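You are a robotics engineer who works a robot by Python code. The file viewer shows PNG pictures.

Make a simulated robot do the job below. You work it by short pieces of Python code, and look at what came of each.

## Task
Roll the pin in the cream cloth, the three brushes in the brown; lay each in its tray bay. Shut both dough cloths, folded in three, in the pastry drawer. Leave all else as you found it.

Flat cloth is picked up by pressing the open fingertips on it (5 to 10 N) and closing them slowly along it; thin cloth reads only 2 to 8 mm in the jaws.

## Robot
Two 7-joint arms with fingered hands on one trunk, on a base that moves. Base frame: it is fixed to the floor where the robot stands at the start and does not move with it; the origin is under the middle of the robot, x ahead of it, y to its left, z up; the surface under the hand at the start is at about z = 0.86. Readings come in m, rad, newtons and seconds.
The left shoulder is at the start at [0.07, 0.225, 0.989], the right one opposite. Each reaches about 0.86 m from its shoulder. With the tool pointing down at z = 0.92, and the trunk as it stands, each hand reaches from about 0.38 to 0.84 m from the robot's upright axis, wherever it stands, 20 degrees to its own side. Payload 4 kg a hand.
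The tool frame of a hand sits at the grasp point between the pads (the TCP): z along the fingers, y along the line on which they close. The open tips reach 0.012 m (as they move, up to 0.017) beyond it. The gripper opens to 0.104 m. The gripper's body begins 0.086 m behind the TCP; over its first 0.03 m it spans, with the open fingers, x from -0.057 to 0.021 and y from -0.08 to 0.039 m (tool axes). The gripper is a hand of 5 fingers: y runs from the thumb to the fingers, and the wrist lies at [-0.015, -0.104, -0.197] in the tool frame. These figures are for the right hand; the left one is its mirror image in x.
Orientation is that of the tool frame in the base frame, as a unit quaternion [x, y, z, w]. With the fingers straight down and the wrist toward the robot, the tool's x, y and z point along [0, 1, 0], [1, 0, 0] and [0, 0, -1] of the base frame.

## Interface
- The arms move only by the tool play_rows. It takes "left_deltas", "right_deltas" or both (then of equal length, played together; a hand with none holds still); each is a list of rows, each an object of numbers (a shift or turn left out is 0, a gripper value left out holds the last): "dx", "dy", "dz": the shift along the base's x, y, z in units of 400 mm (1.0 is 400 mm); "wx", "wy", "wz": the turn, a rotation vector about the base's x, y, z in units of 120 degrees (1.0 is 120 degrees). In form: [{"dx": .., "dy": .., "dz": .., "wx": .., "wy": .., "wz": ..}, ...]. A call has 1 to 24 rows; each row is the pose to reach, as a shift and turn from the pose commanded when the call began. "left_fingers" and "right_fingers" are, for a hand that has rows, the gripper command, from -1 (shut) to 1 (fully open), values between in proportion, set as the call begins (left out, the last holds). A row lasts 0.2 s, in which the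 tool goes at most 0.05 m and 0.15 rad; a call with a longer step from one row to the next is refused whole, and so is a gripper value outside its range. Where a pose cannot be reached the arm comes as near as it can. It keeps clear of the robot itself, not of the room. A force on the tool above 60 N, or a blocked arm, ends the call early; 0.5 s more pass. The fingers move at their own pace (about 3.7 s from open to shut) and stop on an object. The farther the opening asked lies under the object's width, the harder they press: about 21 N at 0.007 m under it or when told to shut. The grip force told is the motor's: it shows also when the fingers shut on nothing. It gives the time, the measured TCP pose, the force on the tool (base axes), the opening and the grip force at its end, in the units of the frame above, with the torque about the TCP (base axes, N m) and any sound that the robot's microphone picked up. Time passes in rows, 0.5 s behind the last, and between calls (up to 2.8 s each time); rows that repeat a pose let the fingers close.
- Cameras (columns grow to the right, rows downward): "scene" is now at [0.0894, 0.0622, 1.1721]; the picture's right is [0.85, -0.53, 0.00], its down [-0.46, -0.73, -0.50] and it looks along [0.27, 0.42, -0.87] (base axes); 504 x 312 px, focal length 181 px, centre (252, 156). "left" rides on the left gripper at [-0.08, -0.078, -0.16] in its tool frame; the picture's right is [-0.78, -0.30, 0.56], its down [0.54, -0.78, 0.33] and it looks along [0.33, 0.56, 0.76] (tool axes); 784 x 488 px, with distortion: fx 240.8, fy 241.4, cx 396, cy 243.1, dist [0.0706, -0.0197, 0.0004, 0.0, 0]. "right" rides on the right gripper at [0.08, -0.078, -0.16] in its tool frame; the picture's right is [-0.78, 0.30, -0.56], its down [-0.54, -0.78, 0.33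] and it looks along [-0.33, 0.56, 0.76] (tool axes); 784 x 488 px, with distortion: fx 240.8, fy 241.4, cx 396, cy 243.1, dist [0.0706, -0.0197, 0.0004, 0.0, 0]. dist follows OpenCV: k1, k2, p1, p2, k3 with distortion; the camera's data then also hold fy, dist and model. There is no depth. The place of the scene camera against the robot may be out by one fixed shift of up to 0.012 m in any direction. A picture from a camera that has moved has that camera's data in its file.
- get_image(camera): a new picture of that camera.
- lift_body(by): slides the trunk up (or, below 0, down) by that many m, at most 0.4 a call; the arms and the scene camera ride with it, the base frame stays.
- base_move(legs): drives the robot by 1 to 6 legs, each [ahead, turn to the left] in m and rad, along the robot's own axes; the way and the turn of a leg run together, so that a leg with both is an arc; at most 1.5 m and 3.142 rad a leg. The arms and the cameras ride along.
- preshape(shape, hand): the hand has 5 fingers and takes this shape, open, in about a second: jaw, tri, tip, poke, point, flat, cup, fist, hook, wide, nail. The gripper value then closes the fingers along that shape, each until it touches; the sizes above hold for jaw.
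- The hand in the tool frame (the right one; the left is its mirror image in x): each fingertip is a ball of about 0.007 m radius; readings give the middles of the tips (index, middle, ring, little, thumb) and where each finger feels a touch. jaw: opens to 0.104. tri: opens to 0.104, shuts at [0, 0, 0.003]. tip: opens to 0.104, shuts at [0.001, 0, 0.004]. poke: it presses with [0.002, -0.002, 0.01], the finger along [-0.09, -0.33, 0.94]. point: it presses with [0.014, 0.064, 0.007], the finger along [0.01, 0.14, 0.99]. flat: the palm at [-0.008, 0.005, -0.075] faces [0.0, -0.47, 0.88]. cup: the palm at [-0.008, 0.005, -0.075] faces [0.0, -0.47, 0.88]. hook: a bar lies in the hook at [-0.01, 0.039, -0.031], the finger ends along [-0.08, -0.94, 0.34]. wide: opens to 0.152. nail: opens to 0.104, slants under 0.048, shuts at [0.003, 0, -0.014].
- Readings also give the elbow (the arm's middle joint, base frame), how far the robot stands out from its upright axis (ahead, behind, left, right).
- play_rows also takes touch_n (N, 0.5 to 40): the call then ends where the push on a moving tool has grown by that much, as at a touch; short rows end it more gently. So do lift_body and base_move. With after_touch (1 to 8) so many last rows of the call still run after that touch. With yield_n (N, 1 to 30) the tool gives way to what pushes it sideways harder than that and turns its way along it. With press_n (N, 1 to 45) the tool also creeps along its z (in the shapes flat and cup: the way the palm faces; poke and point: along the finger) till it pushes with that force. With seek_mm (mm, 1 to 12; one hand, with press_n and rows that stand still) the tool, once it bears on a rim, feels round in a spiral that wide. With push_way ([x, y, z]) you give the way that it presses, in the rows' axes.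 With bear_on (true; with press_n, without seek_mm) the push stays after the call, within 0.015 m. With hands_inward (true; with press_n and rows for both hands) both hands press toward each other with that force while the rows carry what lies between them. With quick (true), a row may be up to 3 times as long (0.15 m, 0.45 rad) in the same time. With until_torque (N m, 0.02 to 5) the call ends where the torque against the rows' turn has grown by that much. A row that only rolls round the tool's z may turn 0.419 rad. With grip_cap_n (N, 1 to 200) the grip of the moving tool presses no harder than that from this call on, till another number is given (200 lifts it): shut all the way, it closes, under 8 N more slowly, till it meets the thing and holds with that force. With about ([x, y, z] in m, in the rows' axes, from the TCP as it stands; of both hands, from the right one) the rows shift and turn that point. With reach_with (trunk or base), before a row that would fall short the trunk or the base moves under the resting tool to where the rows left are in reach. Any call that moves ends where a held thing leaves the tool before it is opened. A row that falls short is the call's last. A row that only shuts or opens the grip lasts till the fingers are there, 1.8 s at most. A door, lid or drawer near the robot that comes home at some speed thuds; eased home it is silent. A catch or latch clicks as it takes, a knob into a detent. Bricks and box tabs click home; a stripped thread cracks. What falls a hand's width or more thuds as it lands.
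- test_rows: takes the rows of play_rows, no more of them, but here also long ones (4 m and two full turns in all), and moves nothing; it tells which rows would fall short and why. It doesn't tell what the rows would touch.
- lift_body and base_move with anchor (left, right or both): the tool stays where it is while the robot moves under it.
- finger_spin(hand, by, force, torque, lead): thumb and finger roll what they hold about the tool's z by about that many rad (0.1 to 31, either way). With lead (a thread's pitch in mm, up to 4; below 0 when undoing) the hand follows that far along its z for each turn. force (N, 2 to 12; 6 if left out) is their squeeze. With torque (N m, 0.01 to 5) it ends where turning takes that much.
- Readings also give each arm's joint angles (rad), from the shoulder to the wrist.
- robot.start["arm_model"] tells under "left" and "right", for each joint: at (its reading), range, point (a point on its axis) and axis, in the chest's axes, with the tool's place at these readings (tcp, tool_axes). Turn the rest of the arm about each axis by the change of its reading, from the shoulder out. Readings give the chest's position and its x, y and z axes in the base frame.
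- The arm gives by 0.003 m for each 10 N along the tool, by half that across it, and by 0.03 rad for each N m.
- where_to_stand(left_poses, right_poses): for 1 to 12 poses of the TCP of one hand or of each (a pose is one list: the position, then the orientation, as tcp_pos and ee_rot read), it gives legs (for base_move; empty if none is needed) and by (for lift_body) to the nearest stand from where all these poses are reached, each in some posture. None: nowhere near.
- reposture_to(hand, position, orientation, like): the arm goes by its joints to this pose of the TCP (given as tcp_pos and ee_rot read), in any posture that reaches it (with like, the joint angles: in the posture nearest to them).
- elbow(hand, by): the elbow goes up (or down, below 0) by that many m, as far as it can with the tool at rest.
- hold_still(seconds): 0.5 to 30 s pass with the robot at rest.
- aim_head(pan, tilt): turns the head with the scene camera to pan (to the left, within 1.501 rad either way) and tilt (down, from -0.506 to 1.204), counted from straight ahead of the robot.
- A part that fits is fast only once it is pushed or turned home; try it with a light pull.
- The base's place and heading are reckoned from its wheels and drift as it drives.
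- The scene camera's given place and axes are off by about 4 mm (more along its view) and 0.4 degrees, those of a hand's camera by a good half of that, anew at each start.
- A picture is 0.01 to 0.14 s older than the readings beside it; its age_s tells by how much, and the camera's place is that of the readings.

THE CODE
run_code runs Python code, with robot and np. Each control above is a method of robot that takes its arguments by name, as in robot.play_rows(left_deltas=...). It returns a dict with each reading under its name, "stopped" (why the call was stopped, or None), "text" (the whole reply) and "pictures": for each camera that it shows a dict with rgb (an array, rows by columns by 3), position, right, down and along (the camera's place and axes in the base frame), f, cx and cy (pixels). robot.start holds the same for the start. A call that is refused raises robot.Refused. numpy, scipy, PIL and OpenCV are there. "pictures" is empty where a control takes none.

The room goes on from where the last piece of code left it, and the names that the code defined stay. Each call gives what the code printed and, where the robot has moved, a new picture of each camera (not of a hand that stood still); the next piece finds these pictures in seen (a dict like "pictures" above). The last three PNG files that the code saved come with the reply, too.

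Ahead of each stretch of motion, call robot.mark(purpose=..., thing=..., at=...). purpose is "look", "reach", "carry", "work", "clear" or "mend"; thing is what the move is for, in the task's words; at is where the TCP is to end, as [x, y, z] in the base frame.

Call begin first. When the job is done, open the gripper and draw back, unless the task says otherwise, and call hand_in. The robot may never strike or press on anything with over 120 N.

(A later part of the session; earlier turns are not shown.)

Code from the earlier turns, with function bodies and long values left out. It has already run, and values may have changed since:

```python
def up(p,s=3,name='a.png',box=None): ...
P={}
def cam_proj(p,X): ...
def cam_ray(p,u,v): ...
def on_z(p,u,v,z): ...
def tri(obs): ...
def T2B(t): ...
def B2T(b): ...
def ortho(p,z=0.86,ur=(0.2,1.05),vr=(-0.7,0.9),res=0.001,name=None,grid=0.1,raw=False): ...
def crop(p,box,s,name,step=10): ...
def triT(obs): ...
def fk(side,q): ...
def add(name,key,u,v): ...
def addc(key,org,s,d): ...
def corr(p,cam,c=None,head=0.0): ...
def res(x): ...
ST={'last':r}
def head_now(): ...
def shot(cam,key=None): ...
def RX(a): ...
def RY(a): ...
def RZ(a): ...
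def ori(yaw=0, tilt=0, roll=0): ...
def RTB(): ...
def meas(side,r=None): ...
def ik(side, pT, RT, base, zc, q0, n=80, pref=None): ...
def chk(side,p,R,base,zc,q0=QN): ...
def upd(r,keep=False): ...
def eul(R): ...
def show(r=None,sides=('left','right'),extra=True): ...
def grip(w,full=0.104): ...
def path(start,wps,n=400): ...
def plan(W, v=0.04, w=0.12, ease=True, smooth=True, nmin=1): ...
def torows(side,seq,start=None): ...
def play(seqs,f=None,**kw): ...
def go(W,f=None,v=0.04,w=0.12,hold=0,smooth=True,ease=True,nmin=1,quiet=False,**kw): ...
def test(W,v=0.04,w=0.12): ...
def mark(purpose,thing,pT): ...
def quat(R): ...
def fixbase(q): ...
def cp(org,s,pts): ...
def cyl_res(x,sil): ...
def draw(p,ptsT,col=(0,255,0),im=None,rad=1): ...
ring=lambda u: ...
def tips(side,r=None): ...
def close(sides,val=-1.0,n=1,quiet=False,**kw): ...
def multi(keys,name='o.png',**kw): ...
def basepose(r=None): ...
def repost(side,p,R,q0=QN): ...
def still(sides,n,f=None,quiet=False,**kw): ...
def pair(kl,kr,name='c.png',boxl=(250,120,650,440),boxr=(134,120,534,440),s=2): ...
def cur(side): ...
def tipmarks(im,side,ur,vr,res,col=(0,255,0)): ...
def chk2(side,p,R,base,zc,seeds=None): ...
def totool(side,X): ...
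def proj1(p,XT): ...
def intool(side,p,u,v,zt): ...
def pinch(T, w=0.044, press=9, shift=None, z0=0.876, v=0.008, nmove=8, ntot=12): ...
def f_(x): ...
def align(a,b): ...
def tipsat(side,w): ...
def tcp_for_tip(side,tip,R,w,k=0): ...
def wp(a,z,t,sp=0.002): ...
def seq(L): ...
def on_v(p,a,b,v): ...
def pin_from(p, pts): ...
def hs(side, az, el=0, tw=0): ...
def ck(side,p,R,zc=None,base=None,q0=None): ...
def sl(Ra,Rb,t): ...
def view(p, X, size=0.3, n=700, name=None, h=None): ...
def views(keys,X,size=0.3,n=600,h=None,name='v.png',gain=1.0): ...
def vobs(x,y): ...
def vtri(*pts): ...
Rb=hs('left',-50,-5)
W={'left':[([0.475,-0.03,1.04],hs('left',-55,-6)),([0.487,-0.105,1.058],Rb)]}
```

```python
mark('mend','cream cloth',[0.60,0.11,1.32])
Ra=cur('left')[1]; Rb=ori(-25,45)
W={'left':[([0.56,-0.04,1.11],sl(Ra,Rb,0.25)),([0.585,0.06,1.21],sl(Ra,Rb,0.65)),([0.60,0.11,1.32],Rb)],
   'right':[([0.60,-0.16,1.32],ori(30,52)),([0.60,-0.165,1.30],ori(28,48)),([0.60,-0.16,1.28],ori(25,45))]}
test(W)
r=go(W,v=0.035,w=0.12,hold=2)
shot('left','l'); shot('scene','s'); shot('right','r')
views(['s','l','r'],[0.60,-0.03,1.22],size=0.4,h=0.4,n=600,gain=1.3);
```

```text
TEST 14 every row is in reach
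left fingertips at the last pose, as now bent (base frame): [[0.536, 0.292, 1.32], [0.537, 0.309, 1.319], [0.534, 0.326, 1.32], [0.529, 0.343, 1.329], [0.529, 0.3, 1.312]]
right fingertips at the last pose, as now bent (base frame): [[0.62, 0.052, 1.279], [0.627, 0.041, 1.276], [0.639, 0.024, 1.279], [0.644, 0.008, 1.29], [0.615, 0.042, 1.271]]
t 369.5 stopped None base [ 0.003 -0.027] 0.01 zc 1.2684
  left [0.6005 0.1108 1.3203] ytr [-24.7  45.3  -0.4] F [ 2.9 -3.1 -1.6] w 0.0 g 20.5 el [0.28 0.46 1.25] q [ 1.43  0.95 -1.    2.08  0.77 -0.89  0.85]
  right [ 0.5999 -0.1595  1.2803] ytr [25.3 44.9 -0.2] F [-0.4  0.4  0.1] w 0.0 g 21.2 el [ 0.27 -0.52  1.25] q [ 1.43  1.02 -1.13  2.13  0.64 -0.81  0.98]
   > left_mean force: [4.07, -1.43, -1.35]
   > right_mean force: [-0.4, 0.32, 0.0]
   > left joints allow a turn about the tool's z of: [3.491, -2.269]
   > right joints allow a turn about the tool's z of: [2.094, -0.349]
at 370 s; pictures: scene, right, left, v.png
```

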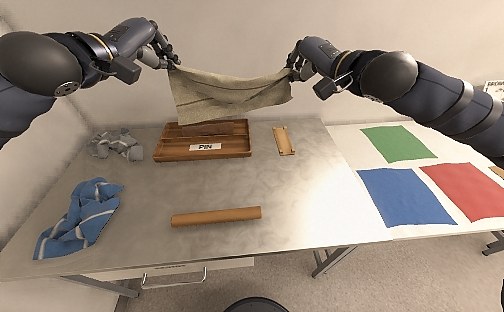

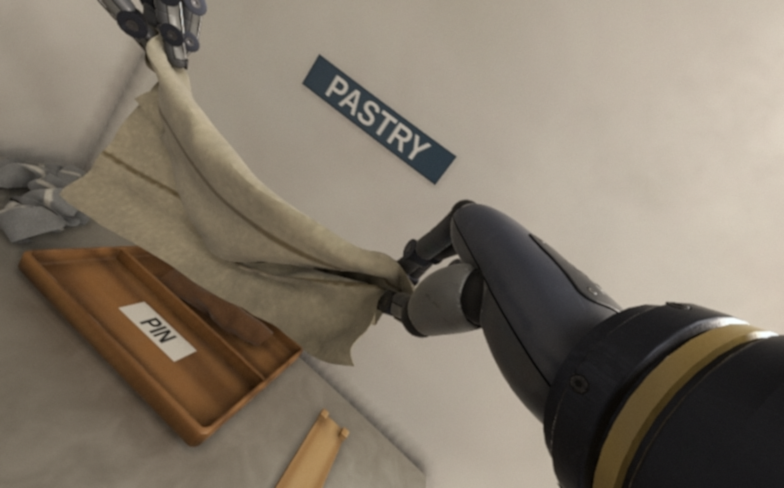

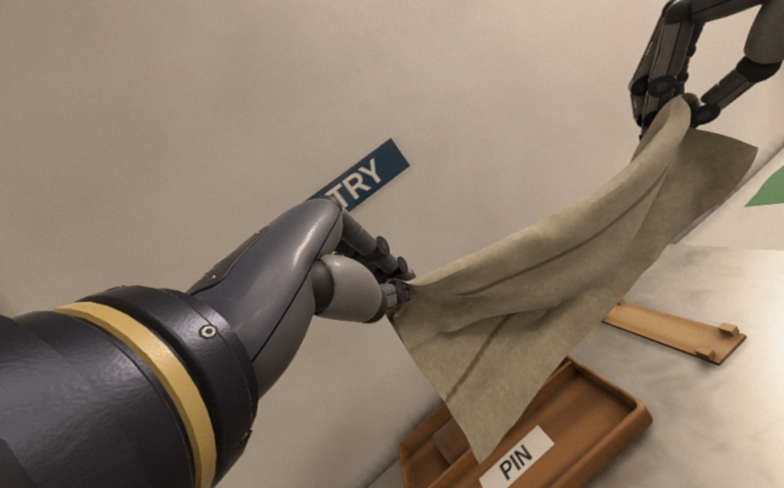

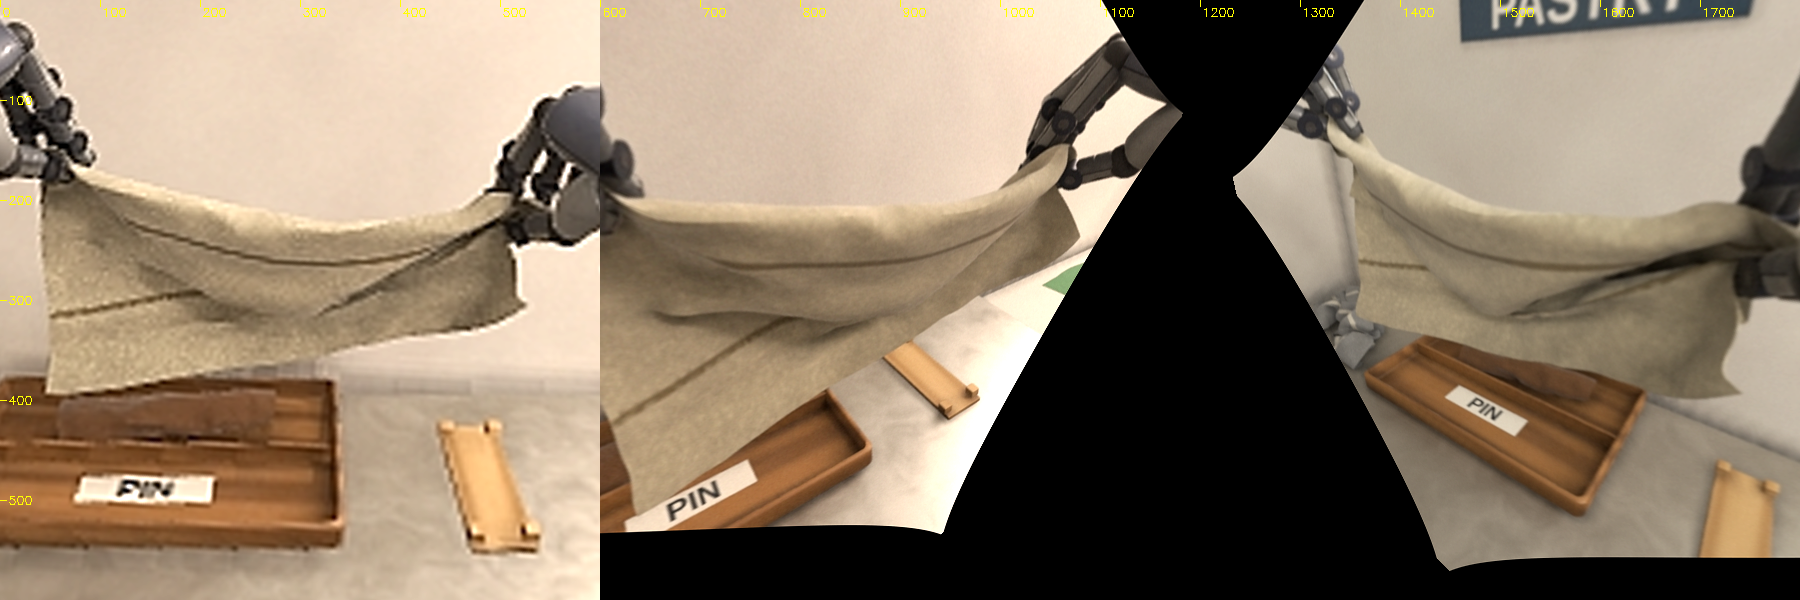

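```python
r=close(('right',),grip(0.06),quiet=True)
mark('reach','cream cloth',[0.52,-0.13,1.05])
Ra=cur('right')[1]; Rb=hs('right',60,-8)
W={'right':[([0.585,-0.20,1.28],sl(Ra,Rb,0.15)),([0.55,-0.19,1.17],sl(Ra,Rb,0.6)),([0.52,-0.15,1.06],Rb)],
   'left':[([0.60,0.11,1.33],ori(-25,45)),([0.60,0.09,1.37],ori(-28,48)),([0.60,0.06,1.40],ori(-30,52))]}
test(W)
r=go(W,v=0.035,w=0.12,hold=4)
shot('left','l'); shot('scene','s'); shot('right','r')
views(['s','r'],[0.60,0.05,1.18],size=0.36,h=0.5,n=620,gain=1.3);
```

```text
TEST 14 every row is in reach
left fingertips at the last pose, as now bent (base frame): [[0.552, 0.243, 1.4], [0.555, 0.261, 1.4], [0.552, 0.278, 1.399], [0.547, 0.295, 1.408], [0.547, 0.253, 1.394]]
right fingertips at the last pose, as now bent (base frame): [[0.578, 0.025, 1.065], [0.577, 0.022, 1.048], [0.577, 0.016, 1.033], [0.575, 0.002, 1.019], [0.503, 0.036, 1.059]]
t 375.8 stopped None base [ 0.003 -0.027] 0.01 zc 1.2684
  right [ 0.5198 -0.15    1.0593] ytr [-29.8   0.1  82.2] F [ 0.5  1.3 -0.9] w 0.0581 g 0.1 el [ 0.12 -0.49  1.05] q [ 0.09  0.87 -0.58  2.22 -0.35 -0.51  2.6 ]
  left [0.6002 0.06   1.3997] ytr [-30.   52.    0.2] F [ 2.3 -2.9 -1.8] w 0.0 g 20.7 el [0.31 0.43 1.28] q [ 1.56  0.8  -0.98  1.99  0.79 -0.88  0.83]
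   > left_mean force: [3.22, -1.75, -1.55]
   > right_mean force: [-0.21, 1.29, -0.97]
   > left joints allow a turn about the tool's z of: [3.491, -2.269]
   > right joints allow a turn about the tool's z of: [2.967, -6.283]
at 376 s; pictures: scene, right, left, v.png
```

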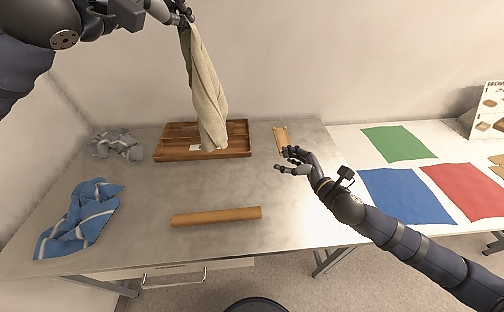

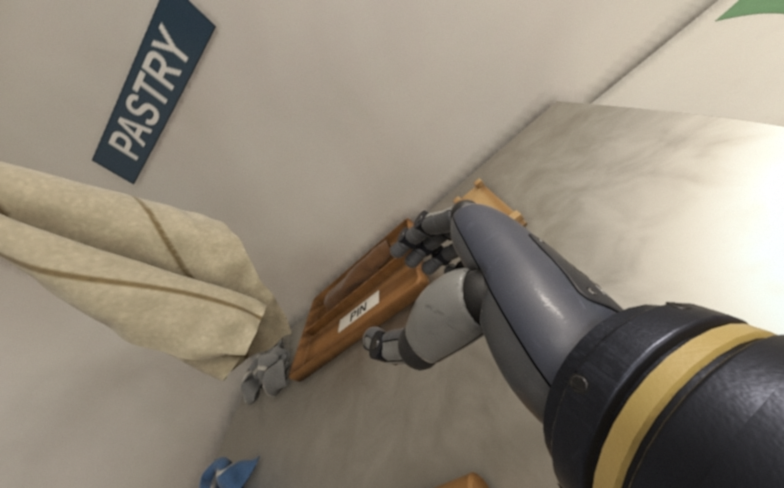

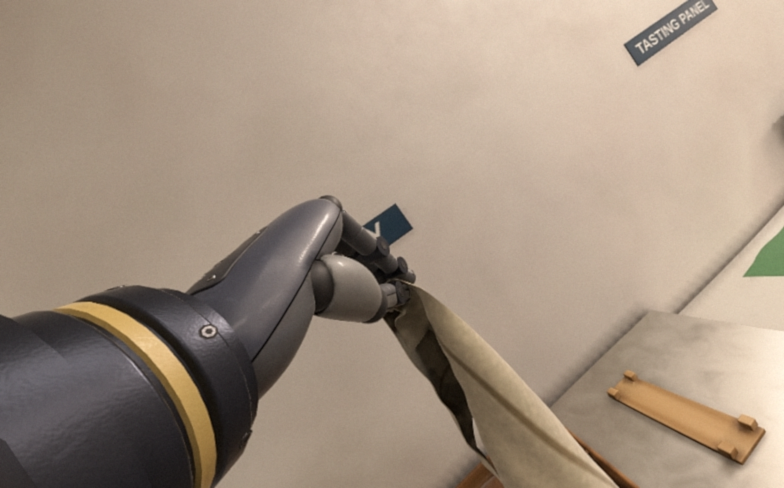

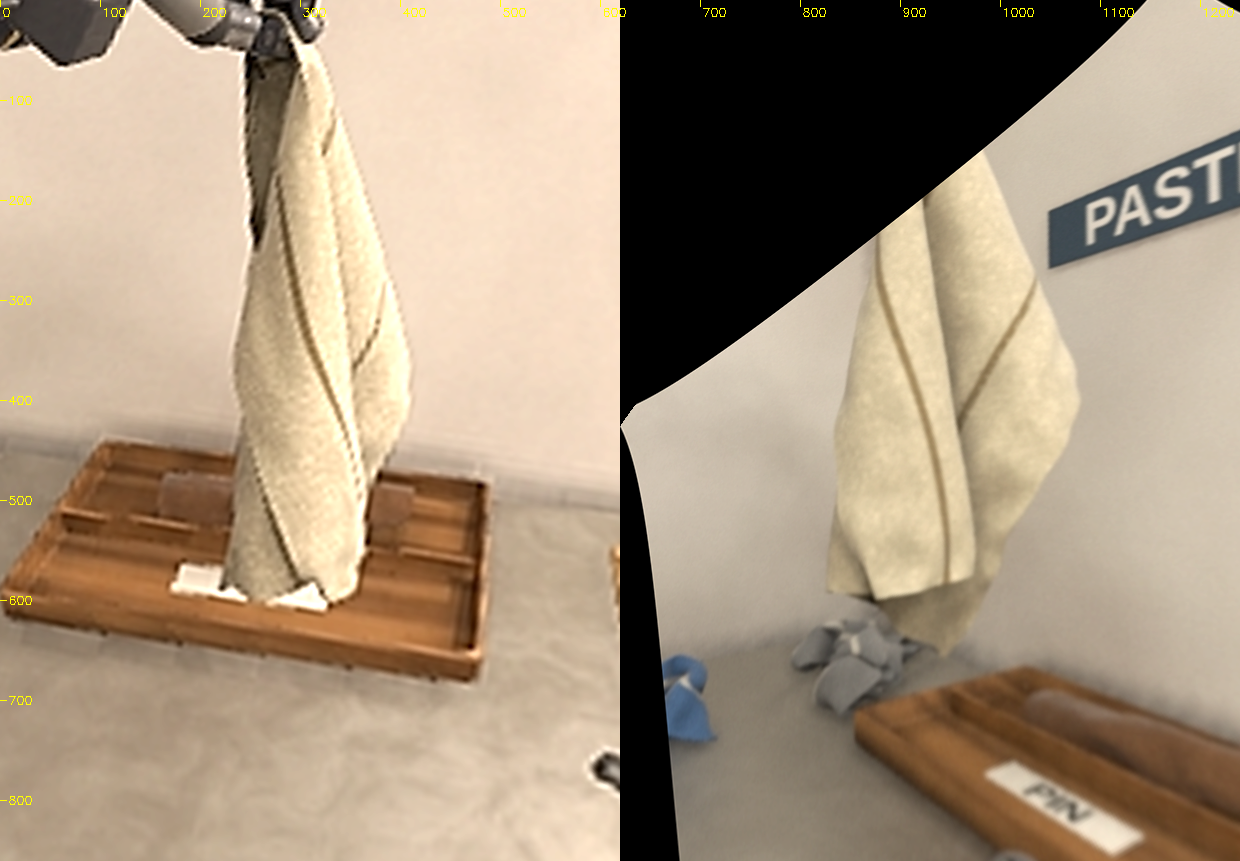

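```python
for a in [(222,585),(262,600),(300,585),(330,603),(358,585)]:
    for b in [(828,592),(878,597),(945,655),(972,575)]:
        X,e=vtri(a,b)
        if e.max()<4: print(a,b,X,e)
views(['s','r'],[0.61,0.05,1.07],size=0.2,h=0.2,n=700,gain=1.3,name='a.png');
```

```text
(222, 585) (828, 592) [0.562  0.0983 1.0851] [0.6 1.6]
(262, 600) (828, 592) [0.5468 0.07   1.0913] [0.5 1.5]
(300, 585) (878, 597) [0.5665 0.0507 1.089 ] [0.3 0.9]
(300, 585) (945, 655) [0.6176 0.0591 1.0454] [0.3 0.7]
(330, 603) (878, 597) [0.5518 0.0296 1.0932] [0.2 0.6]
(330, 603) (945, 655) [0.5971 0.035  1.0536] [0.8 2.1]
at 376 s; pictures: a.png
```

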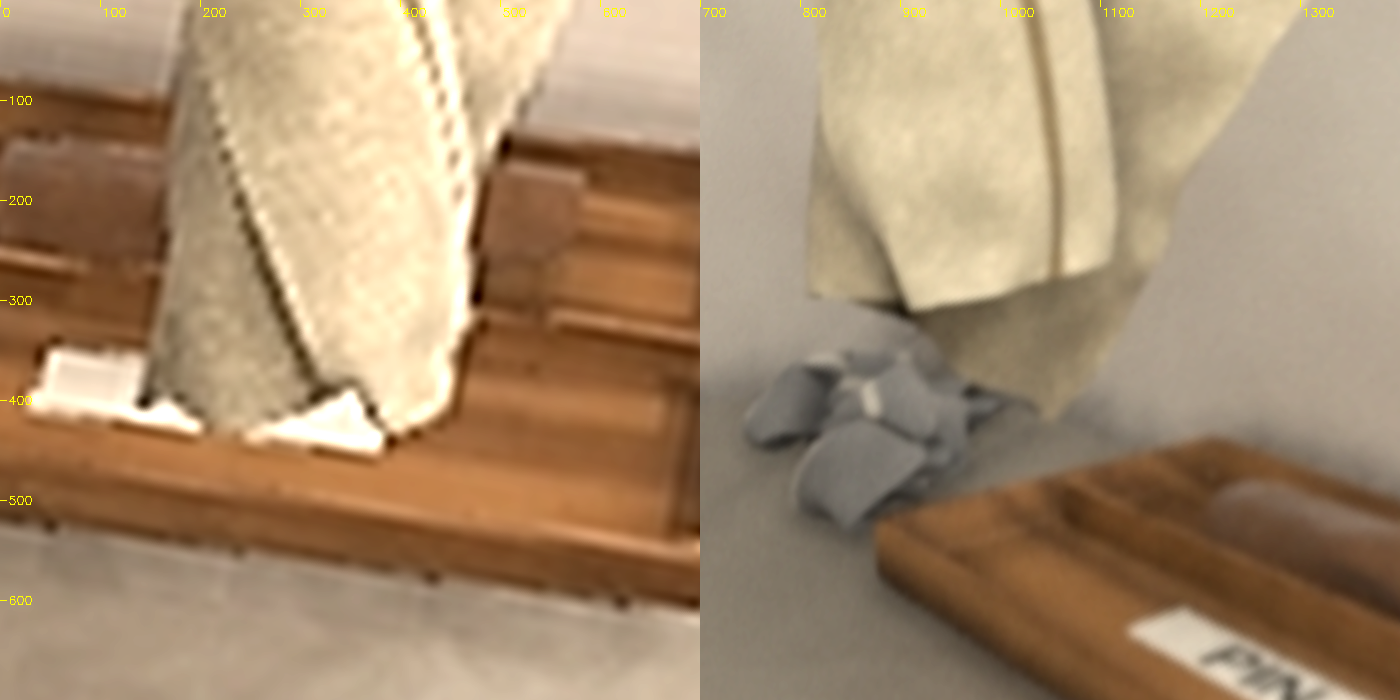

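```python
o1=vobs(1050,418); o1b=vobs(925,322); o1c=vobs(1182,188); P['r1']=P['r']
mark('reach','cream cloth',[0.61,0.04,1.06])
Rb=hs('right',85,0)
W={'right':[([0.60,-0.06,1.06],Rb)]}
test(W)
r=go(W,v=0.03,hold=1)
shot('right','r'); shot('scene','s')
views(['r1','r'],[0.61,0.05,1.10],size=0.24,h=0.24,n=700,gain=1.3);
```

```text
TEST 5 every row is in reach
right fingertips at the last pose, as now bent (base frame): [[0.622, 0.151, 1.066], [0.622, 0.151, 1.049], [0.624, 0.147, 1.033], [0.628, 0.136, 1.017], [0.55, 0.131, 1.06]]
t 378.2 stopped None base [ 0.003 -0.027] 0.01 zc 1.2684
  right [ 0.5993 -0.0599  1.0601] ytr [-4.9  0.1 89.8] F [1.2 3.  0.9] w 0.0581 g 0.1 el [ 0.25 -0.45  1.07] q [ 0.66  0.72 -1.    1.68 -0.06  0.07  2.55]
   > right joints allow a turn about the tool's z of: [0.873, -2.094]
at 379 s; pictures: scene, right, v.png
```

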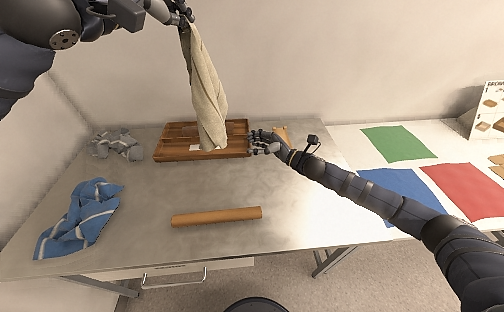

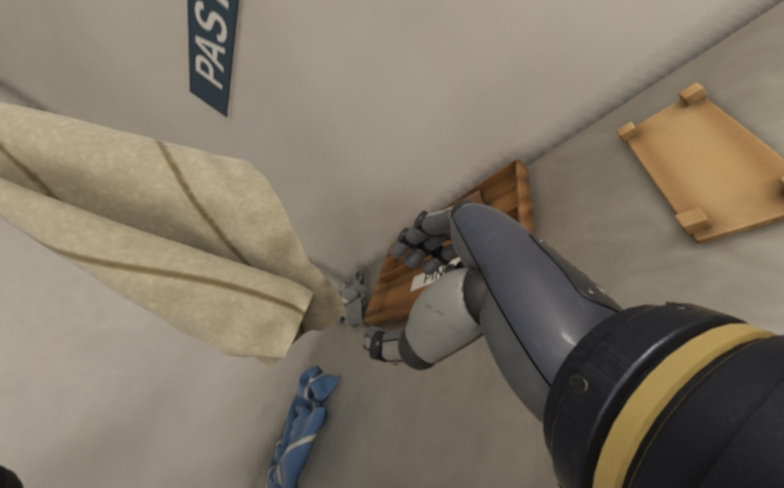

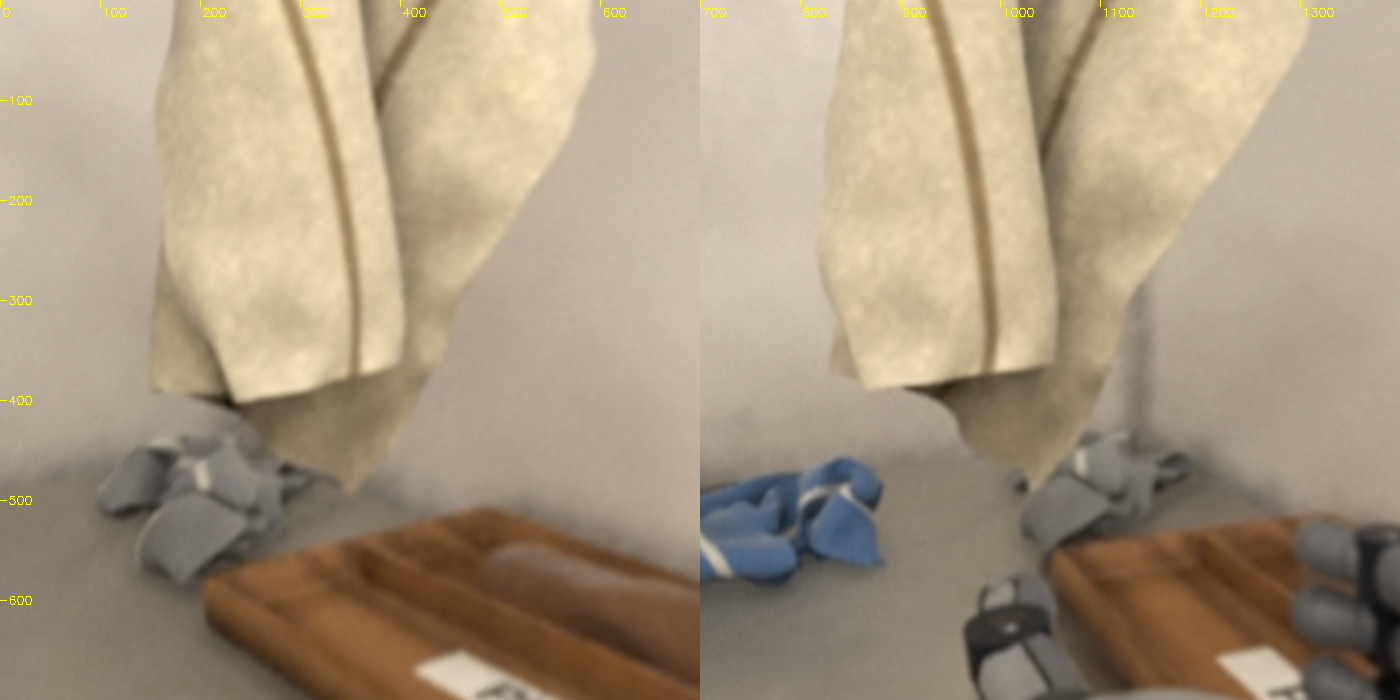

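```python
for a,b in [((350,494),(1033,492)),((270,452),(965,440)),((460,290),(1130,295)),((225,402),(915,392)),((238,403),(868,390)),((400,357),(1054,360)),((153,390),(832,373)),((595,50),(1307,20))]: print(a,b,vtri(a,b))
```

```text
(350, 494) (1033, 492) (array([0.5986, 0.0353, 1.0546]), array([0.3, 0.4]))
(270, 452) (965, 440) (array([0.5815, 0.0572, 1.0679]), array([0.8, 0.9]))
(460, 290) (1130, 295) (array([0.618 , 0.0046, 1.1229]), array([0.9, 1.1]))
(225, 402) (915, 392) (array([0.5648, 0.0581, 1.0865]), array([0.3, 0.3]))
(238, 403) (868, 390) (array([0.5431, 0.0159, 1.0963]), array([0.5, 0.6]))
(400, 357) (1054, 360) (array([0.5946, 0.0057, 1.1044]), array([0.5, 0.6]))
(153, 390) (832, 373) (array([0.5377, 0.0559, 1.0946]), array([0.7, 0.8]))
(595, 50) (1307, 20) (array([ 0.6686, -0.0044,  1.1999]), array([0.9, 1.3]))
at 379 s; pictures: none, as the robot has not moved
```

```python
Rb=hs('right',103,5)
W={'right':[([0.608,-0.01,1.068],Rb),([0.598,0.038,1.072],Rb)]}
test(W)
r=go(W,f={'right':grip(0.045)},v=0.02,quiet=True)
r=close(('right',),n=2)
shot('right','r'); shot('scene','s')
views(['s','r'],[0.60,0.04,1.10],size=0.24,h=0.24,n=600,gain=1.3);
```

```text
TEST 5 every row is in reach
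right fingertips at the last pose, as now bent (base frame): [[0.584, 0.253, 1.079], [0.583, 0.254, 1.062], [0.585, 0.252, 1.045], [0.591, 0.244, 1.028], [0.521, 0.212, 1.072]]
t 384.5 stopped None base [ 0.003 -0.027] 0.01 zc 1.2692
  right [0.5986 0.0383 1.0724] ytr [12.6 -0.  95. ] F [ 1.7  2.2 -0.6] w 0.0 g 20.8 el [ 0.32 -0.39  1.08] q [ 0.89  0.49 -1.21  1.38 -0.09  0.38  2.69]
   > left_mean force: [2.84, -4.02, -0.63]
   > right_mean force: [0.86, 2.52, -0.58]
   > right joints allow a turn about the tool's z of: [0.698, -1.222]
at 385 s; pictures: scene, right, v.png
```

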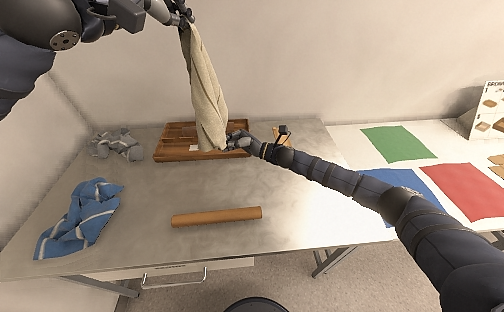

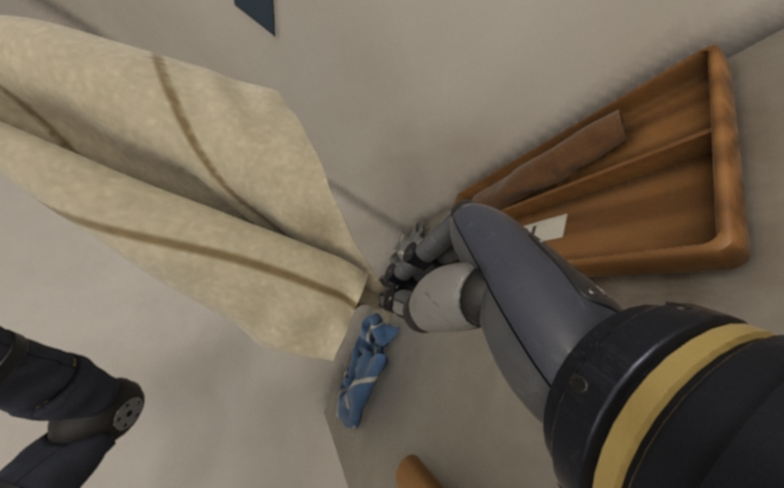

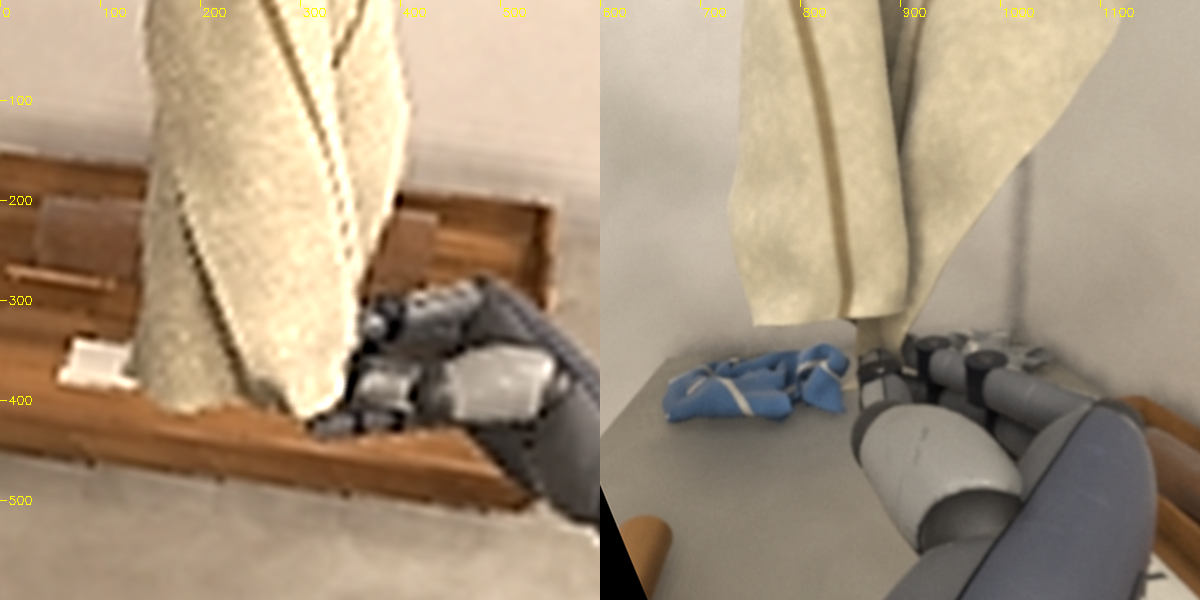

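```python
show()
for c in ('scene','left','right'): shot(c,c[0]+'0')
from PIL import Image
for c in 'slr': Image.fromarray(P[c+'0']['rgb']).save(f'/tmp/{c}0.png')
```

```text
t 384.5 stopped None base [ 0.003 -0.027] 0.01 zc 1.2692
  left [0.6001 0.0602 1.3997] ytr [-30.   52.    0.2] F [ 1.4 -4.7 -0.7] w 0.0 g 21.0 el [0.31 0.43 1.28] q [ 1.56  0.8  -0.98  1.99  0.79 -0.88  0.83]
  right [0.5986 0.0383 1.0724] ytr [12.6 -0.  95. ] F [ 1.7  2.2 -0.6] w 0.0 g 20.8 el [ 0.32 -0.39  1.08] q [ 0.89  0.49 -1.21  1.38 -0.09  0.38  2.69]
   > left_mean force: [2.84, -4.02, -0.63]
   > right_mean force: [0.86, 2.52, -0.58]
   > right joints allow a turn about the tool's z of: [0.698, -1.222]
at 386 s; pictures: s0.png, l0.png, r0.png
```

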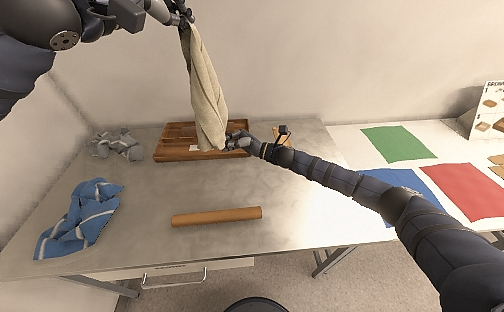

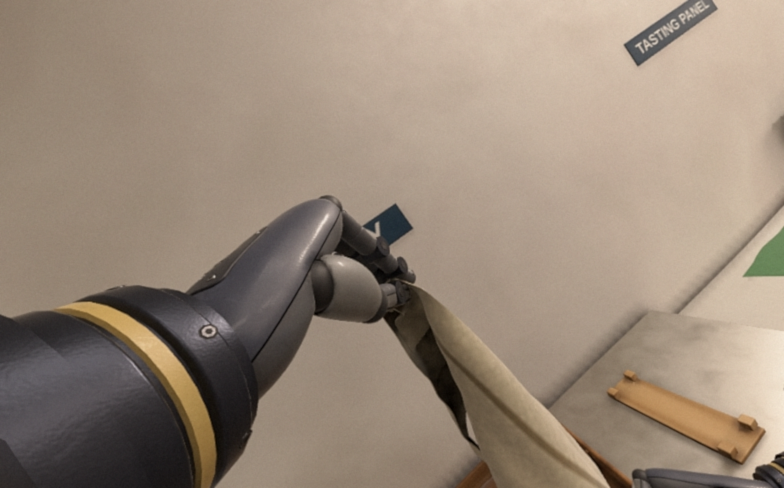

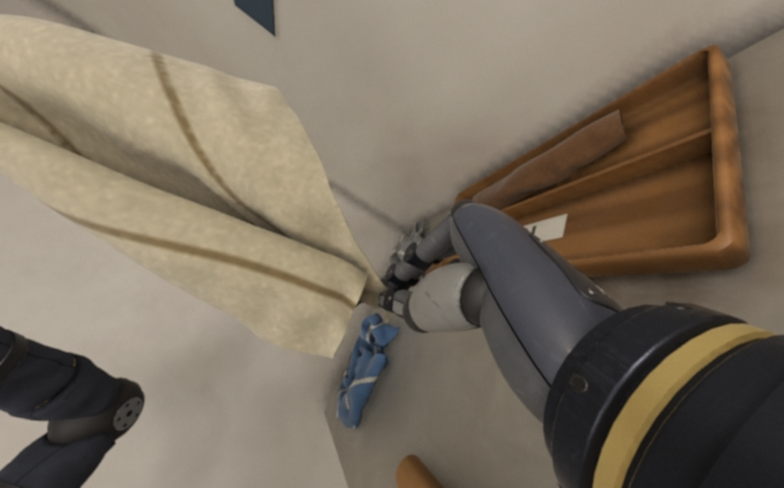

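```python
views(['s0','r0'],[0.598,0.06,1.15],size=0.4,n=600,name='v.png')
print(ST['last']['text'])
```

```text
time: 384.5
left_tcp_pos: [0.5482, 0.2514, 1.3997]
left_ee_rot: [0.694, 0.572, 0.28, 0.338]
left_wrist_force: [2.9, -4.0, -0.7]
left_mean force: [2.84, -4.02, -0.63]
left_ft_torque: [0.1, 0.22, 0.41]
left_width: 0.0
left_grasp_force: 21.0
left_shape: jaw
left_fingertips: [[-0.0067, 0.0022, 0.0045], [0.0114, 0.0028, 0.0038], [0.027, -0.0009, 0.0003], [0.0425, 0.0011, -0.0116], [0.0025, -0.0055, 0.0026]]
left_joint angles: [1.557, 0.799, -0.976, 1.99, 0.787, -0.883, 0.833]
left_elbow: [0.159, 0.506, 1.277]
right_tcp_pos: [0.5539, 0.2302, 1.0724]
right_ee_rot: [-0.33, -0.589, -0.36, 0.643]
right_wrist_force: [0.9, 2.6, -0.6]
right_mean force: [0.86, 2.52, -0.58]
right_ft_torque: [0.08, -0.33, 0.07]
right_width: 0.0
right_grasp_force: 20.8
right_shape: jaw
right_fingertips: [[0.0069, 0.0038, 0.0036], [-0.0107, 0.0007, 0.0048], [-0.0274, -0.0002, 0.0014], [-0.0422, 0.0018, -0.0121], [0.0005, -0.0092, 0.0041]]
right_joint angles: [0.888, 0.49, -1.208, 1.375, -0.086, 0.375, 2.691]
right_elbow: [0.425, -0.263, 1.085]
right joints allow a turn about the tool's z of: [0.698, -1.222]
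trunk travel left (down, up): [-0.763, 0.177]
robot x, y, heading: [0.0113, -0.0248, 0.34]
stands out: [0.65, 0.27, 0.53, 0.44]
chest position: [0.0145, -0.0221, 1.2692]
chest axes: [[0.9433, 0.3318, -0.0002], [-0.3318, 0.9433, -0.0001], [0.0002, 0.0001, 1.0]]
head pan, tilt: [-0.099, 0.801]
at 386 s; pictures: v.png
```

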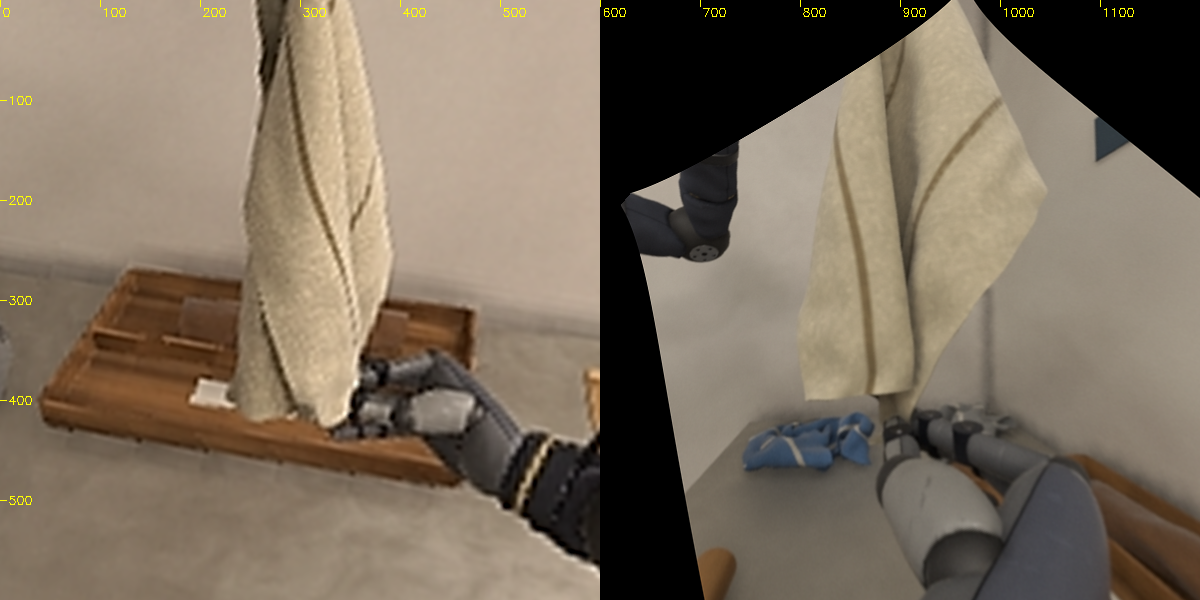

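```python
p0,R0r=cur('right'); pl,Rl=cur('left')
R1=ori(25,52)
ck('right',[0.60,-0.10,1.41],R1)
W={'right':[([0.60,-0.06,1.15],sl(R0r,R1,0.3)),([0.60,-0.12,1.29],sl(R0r,R1,0.7)),([0.60,-0.10,1.41],R1)],
   'left':[([0.60,0.09,1.39],Rl),([0.60,0.14,1.36],Rl),([0.60,0.17,1.32],Rl)]}
test(W)
```

```text
right [ 0.6  -0.1   1.41] q [ 1.76  0.81 -1.2   2.    0.69 -0.94  1.06] err 0.0 0.0 el [ 0.31 -0.47  1.32] m 0.52
TEST 16 every row is in reach
left fingertips at the last pose, as now bent (base frame): [[0.515, 0.347, 1.32], [0.519, 0.365, 1.32], [0.517, 0.382, 1.32], [0.512, 0.399, 1.329], [0.511, 0.357, 1.314]]
right fingertips at the last pose, as now bent (base frame): [[0.6, 0.107, 1.409], [0.608, 0.098, 1.408], [0.619, 0.081, 1.409], [0.623, 0.064, 1.419], [0.599, 0.099, 1.402]]
at 386 s; pictures: scene
```

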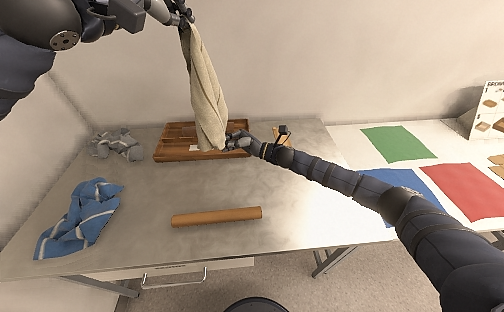

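```python
mark('mend','cream cloth',[0.60,-0.10,1.41])
r=go(W,v=0.035,w=0.12)
upd(robot.aim_head(pan=0.0,tilt=0.5))
for c in ('scene','left','right'): shot(c,c[0]+'1')
views(['s1','l1','r1'],[0.60,0.03,1.22],size=0.5,n=500,name='v.png');
```

```text
t 389.2 stopped None base [ 0.003 -0.027] 0.01 zc 1.2685
  right [ 0.6    -0.1003  1.4093] ytr [24.8 51.6  0. ] F [-0.3 -1.4 -1.3] w 0.0 g 21.1 el [ 0.23 -0.46  1.48] q [ 2.57  0.74 -2.19  2.01  0.53 -0.58  1.77]
  left [0.5993 0.1697 1.3199] ytr [-30.   52.1   0.2] F [ 0.4 -2.3 -1.2] w 0.0 g 21.5 el [0.21 0.5  1.25] q [ 1.33  1.17 -0.98  2.06  0.9  -0.51  0.7 ]
   > left joints allow a turn about the tool's z of: [0.0, -2.443]
   > right joints allow a turn about the tool's z of: [2.269, -6.283]
at 390 s; pictures: scene, right, left, v.png
```

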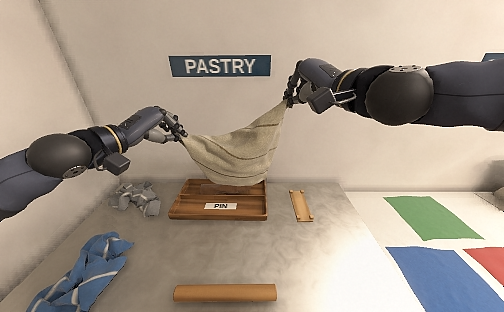

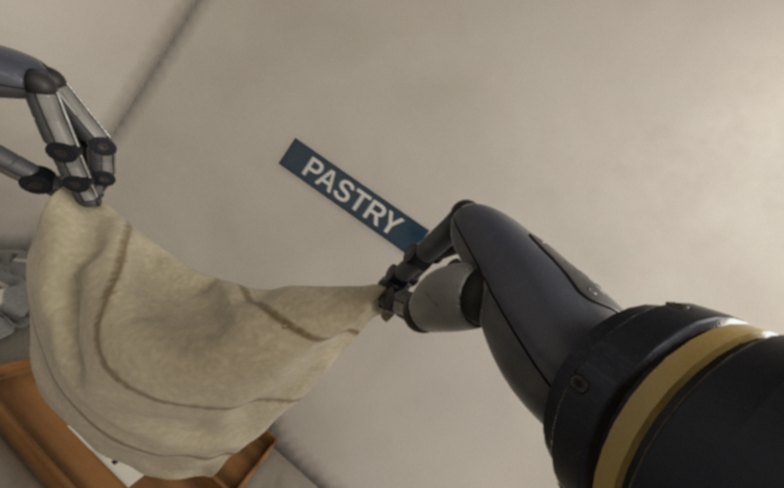

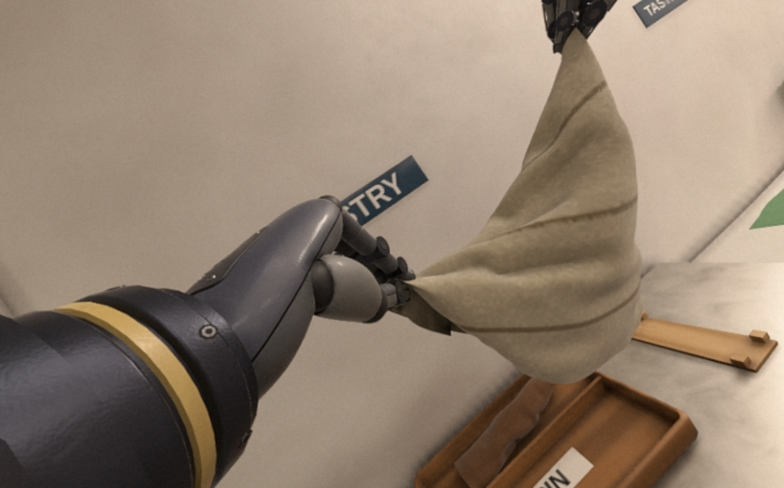

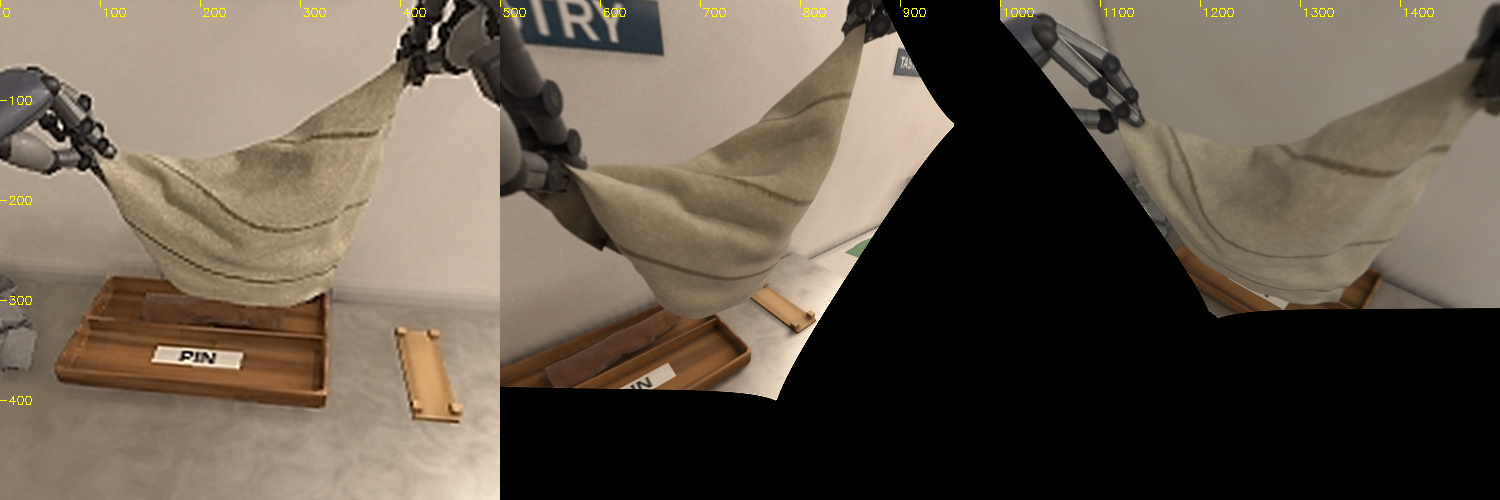

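```python
mark('mend','cream cloth',[0.58,0.08,1.10])
pl,Rl=cur('left')
Rh=hs('left',-65,0)
ck('left',[0.58,0.08,1.10],Rh)
go({'left':[([0.60,0.11,1.23],sl(Rl,Rh,0.25))]},v=0.035,quiet=True)
close(('left',),grip(0.05),quiet=True)
go({'left':[([0.585,0.13,1.17],sl(Rl,Rh,0.6)),([0.57,0.09,1.09],Rh)]},v=0.035,hold=3)
for c in ('scene','left','right'): shot(c,c[0]+'1')
views(['s1','l1','r1'],[0.60,-0.1,1.17],size=0.4,h=0.55,n=450,name='v.png');
```

```text
left [0.58 0.08 1.1 ] q [ 0.16  0.43 -0.28  2.    0.6  -0.42  1.49] err 0.0 0.0 el [0.14 0.33 0.97] m 0.51
t 396.3 stopped None base [ 0.003 -0.027] 0.01 zc 1.2681
  left [0.57   0.0904 1.0891] ytr [ 25.1  -0.3 -90.1] F [ 0.7 -4.4  0.3] w 0.0499 g 0.0 el [0.13 0.38 0.99] q [ 0.15  0.58 -0.38  2.03  0.38 -0.32  1.82]
   > left_mean force: [2.1, -3.66, 0.4]
   > right_mean force: [-0.77, -1.37, -1.38]
   > left joints allow a turn about the tool's z of: [6.283, -3.142]
at 397 s; pictures: scene, left, v.png
```

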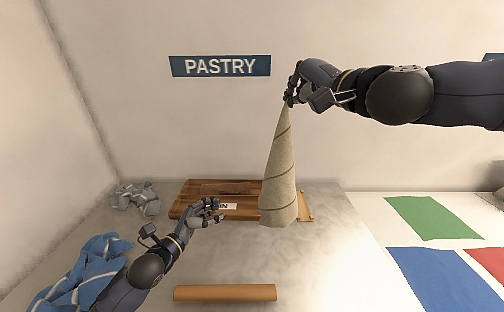

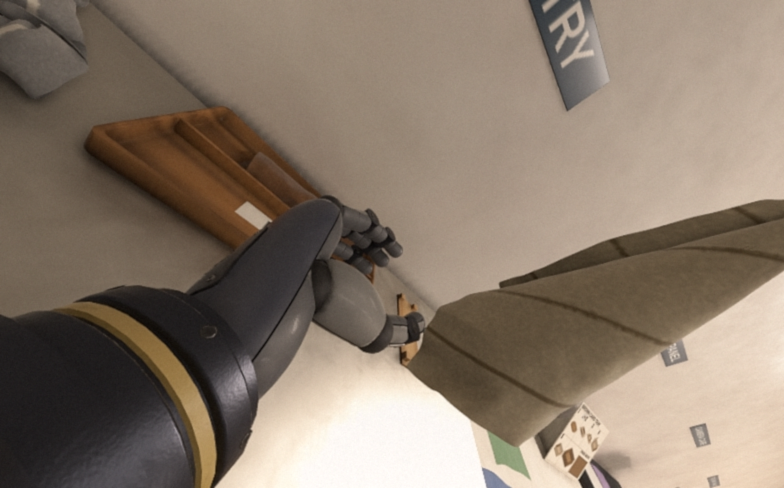

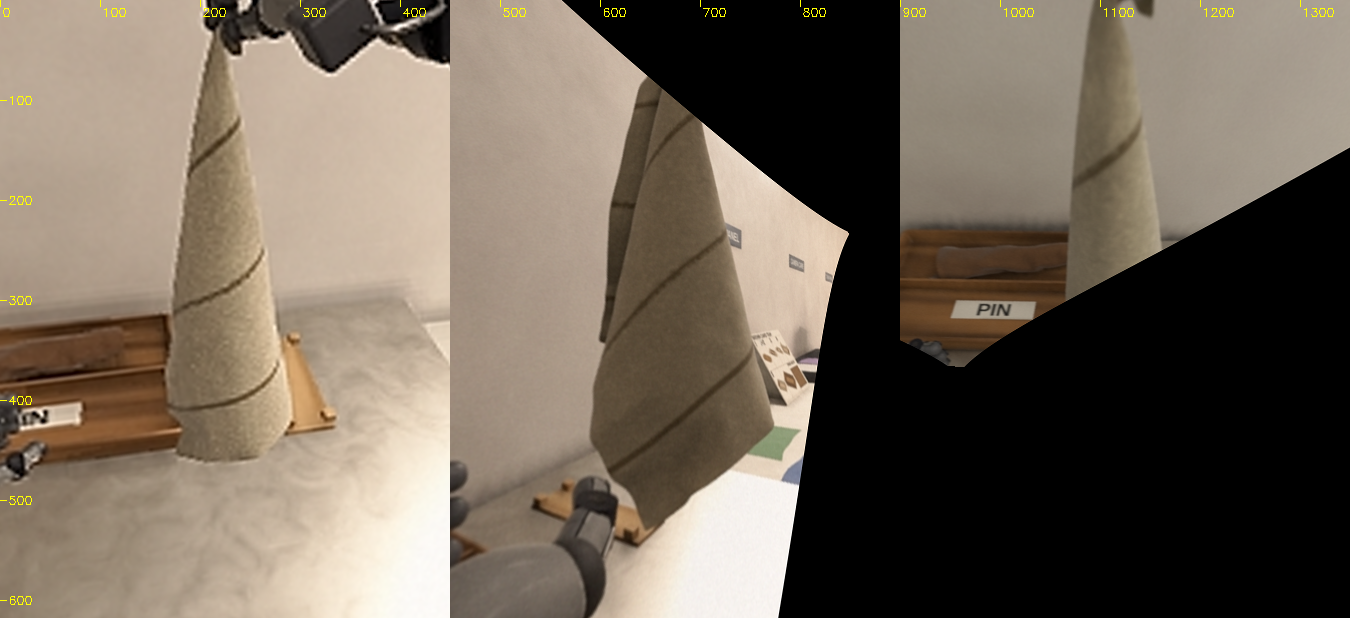

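```python
for yw in (70,90,105,120):
    ck('right',[0.56,-0.08,1.41],ori(yw,52))
W={'right':[([0.56,-0.08,1.41],ori(105,52))]}
test(W);
```

```text
right [ 0.56 -0.08  1.41] q [ 2.09  0.88 -1.74  1.65 -0.11  0.49  2.07] err 0.0 0.0 el [ 0.27 -0.49  1.38] m 0.83
right [ 0.56 -0.08  1.41] q [ 1.86  0.72 -1.47  1.3  -0.11  1.    1.99] err 0.0 0.0 el [ 0.33 -0.45  1.34] m 1.01
right [ 0.56 -0.08  1.41] q [ 1.8   0.53 -1.39  0.96 -0.09  1.4   1.94] err 0.0 0.0 el [ 0.36 -0.4   1.34] m 0.61
right [ 0.56 -0.08  1.41] q [ 1.81  0.22 -1.31  0.41 -0.1   1.88  1.92] err 0.0 0.0 el [ 0.39 -0.3   1.35] m 0.12
TEST 13 every row is in reach
right fingertips at the last pose, as now bent (base frame): [[0.55, 0.107, 1.41], [0.559, 0.114, 1.408], [0.578, 0.122, 1.41], [0.596, 0.123, 1.419], [0.557, 0.104, 1.403]]
at 399 s; pictures: scene
```

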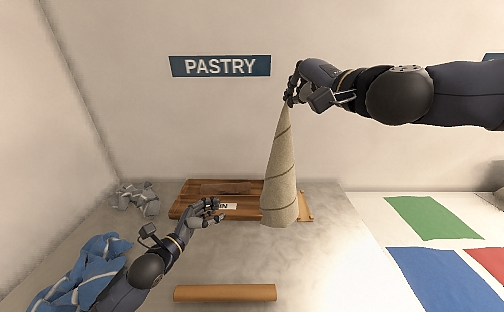

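```python
mark('mend','cream cloth',[0.55,-0.09,1.41])
go({'right':[([0.55,-0.09,1.41],ori(115,52))]},w=0.12,hold=3)
for c in ('scene','left','right'): shot(c,c[0]+'1')
views(['s1','l1','r1'],[0.55,-0.09,1.17],size=0.4,h=0.55,n=450,name='v.png',gain=1.2);
```

```text
t 403.2 stopped None base [ 0.003 -0.027] 0.01 zc 1.2681
  right [ 0.551  -0.09    1.4103] ytr [115.1  51.9  -0.3] F [1.9 2.2 0.6] w 0.0 g 20.3 el [ 0.36 -0.36  1.4 ] q [ 2.02  0.41 -1.98  0.78  0.44  1.68  1.71]
   > left_mean force: [3.26, -3.83, -0.17]
   > right_mean force: [0.88, 2.57, 1.02]
   > right joints allow a turn about the tool's z of: [1.396, -0.175]
at 404 s; pictures: scene, right, v.png
```

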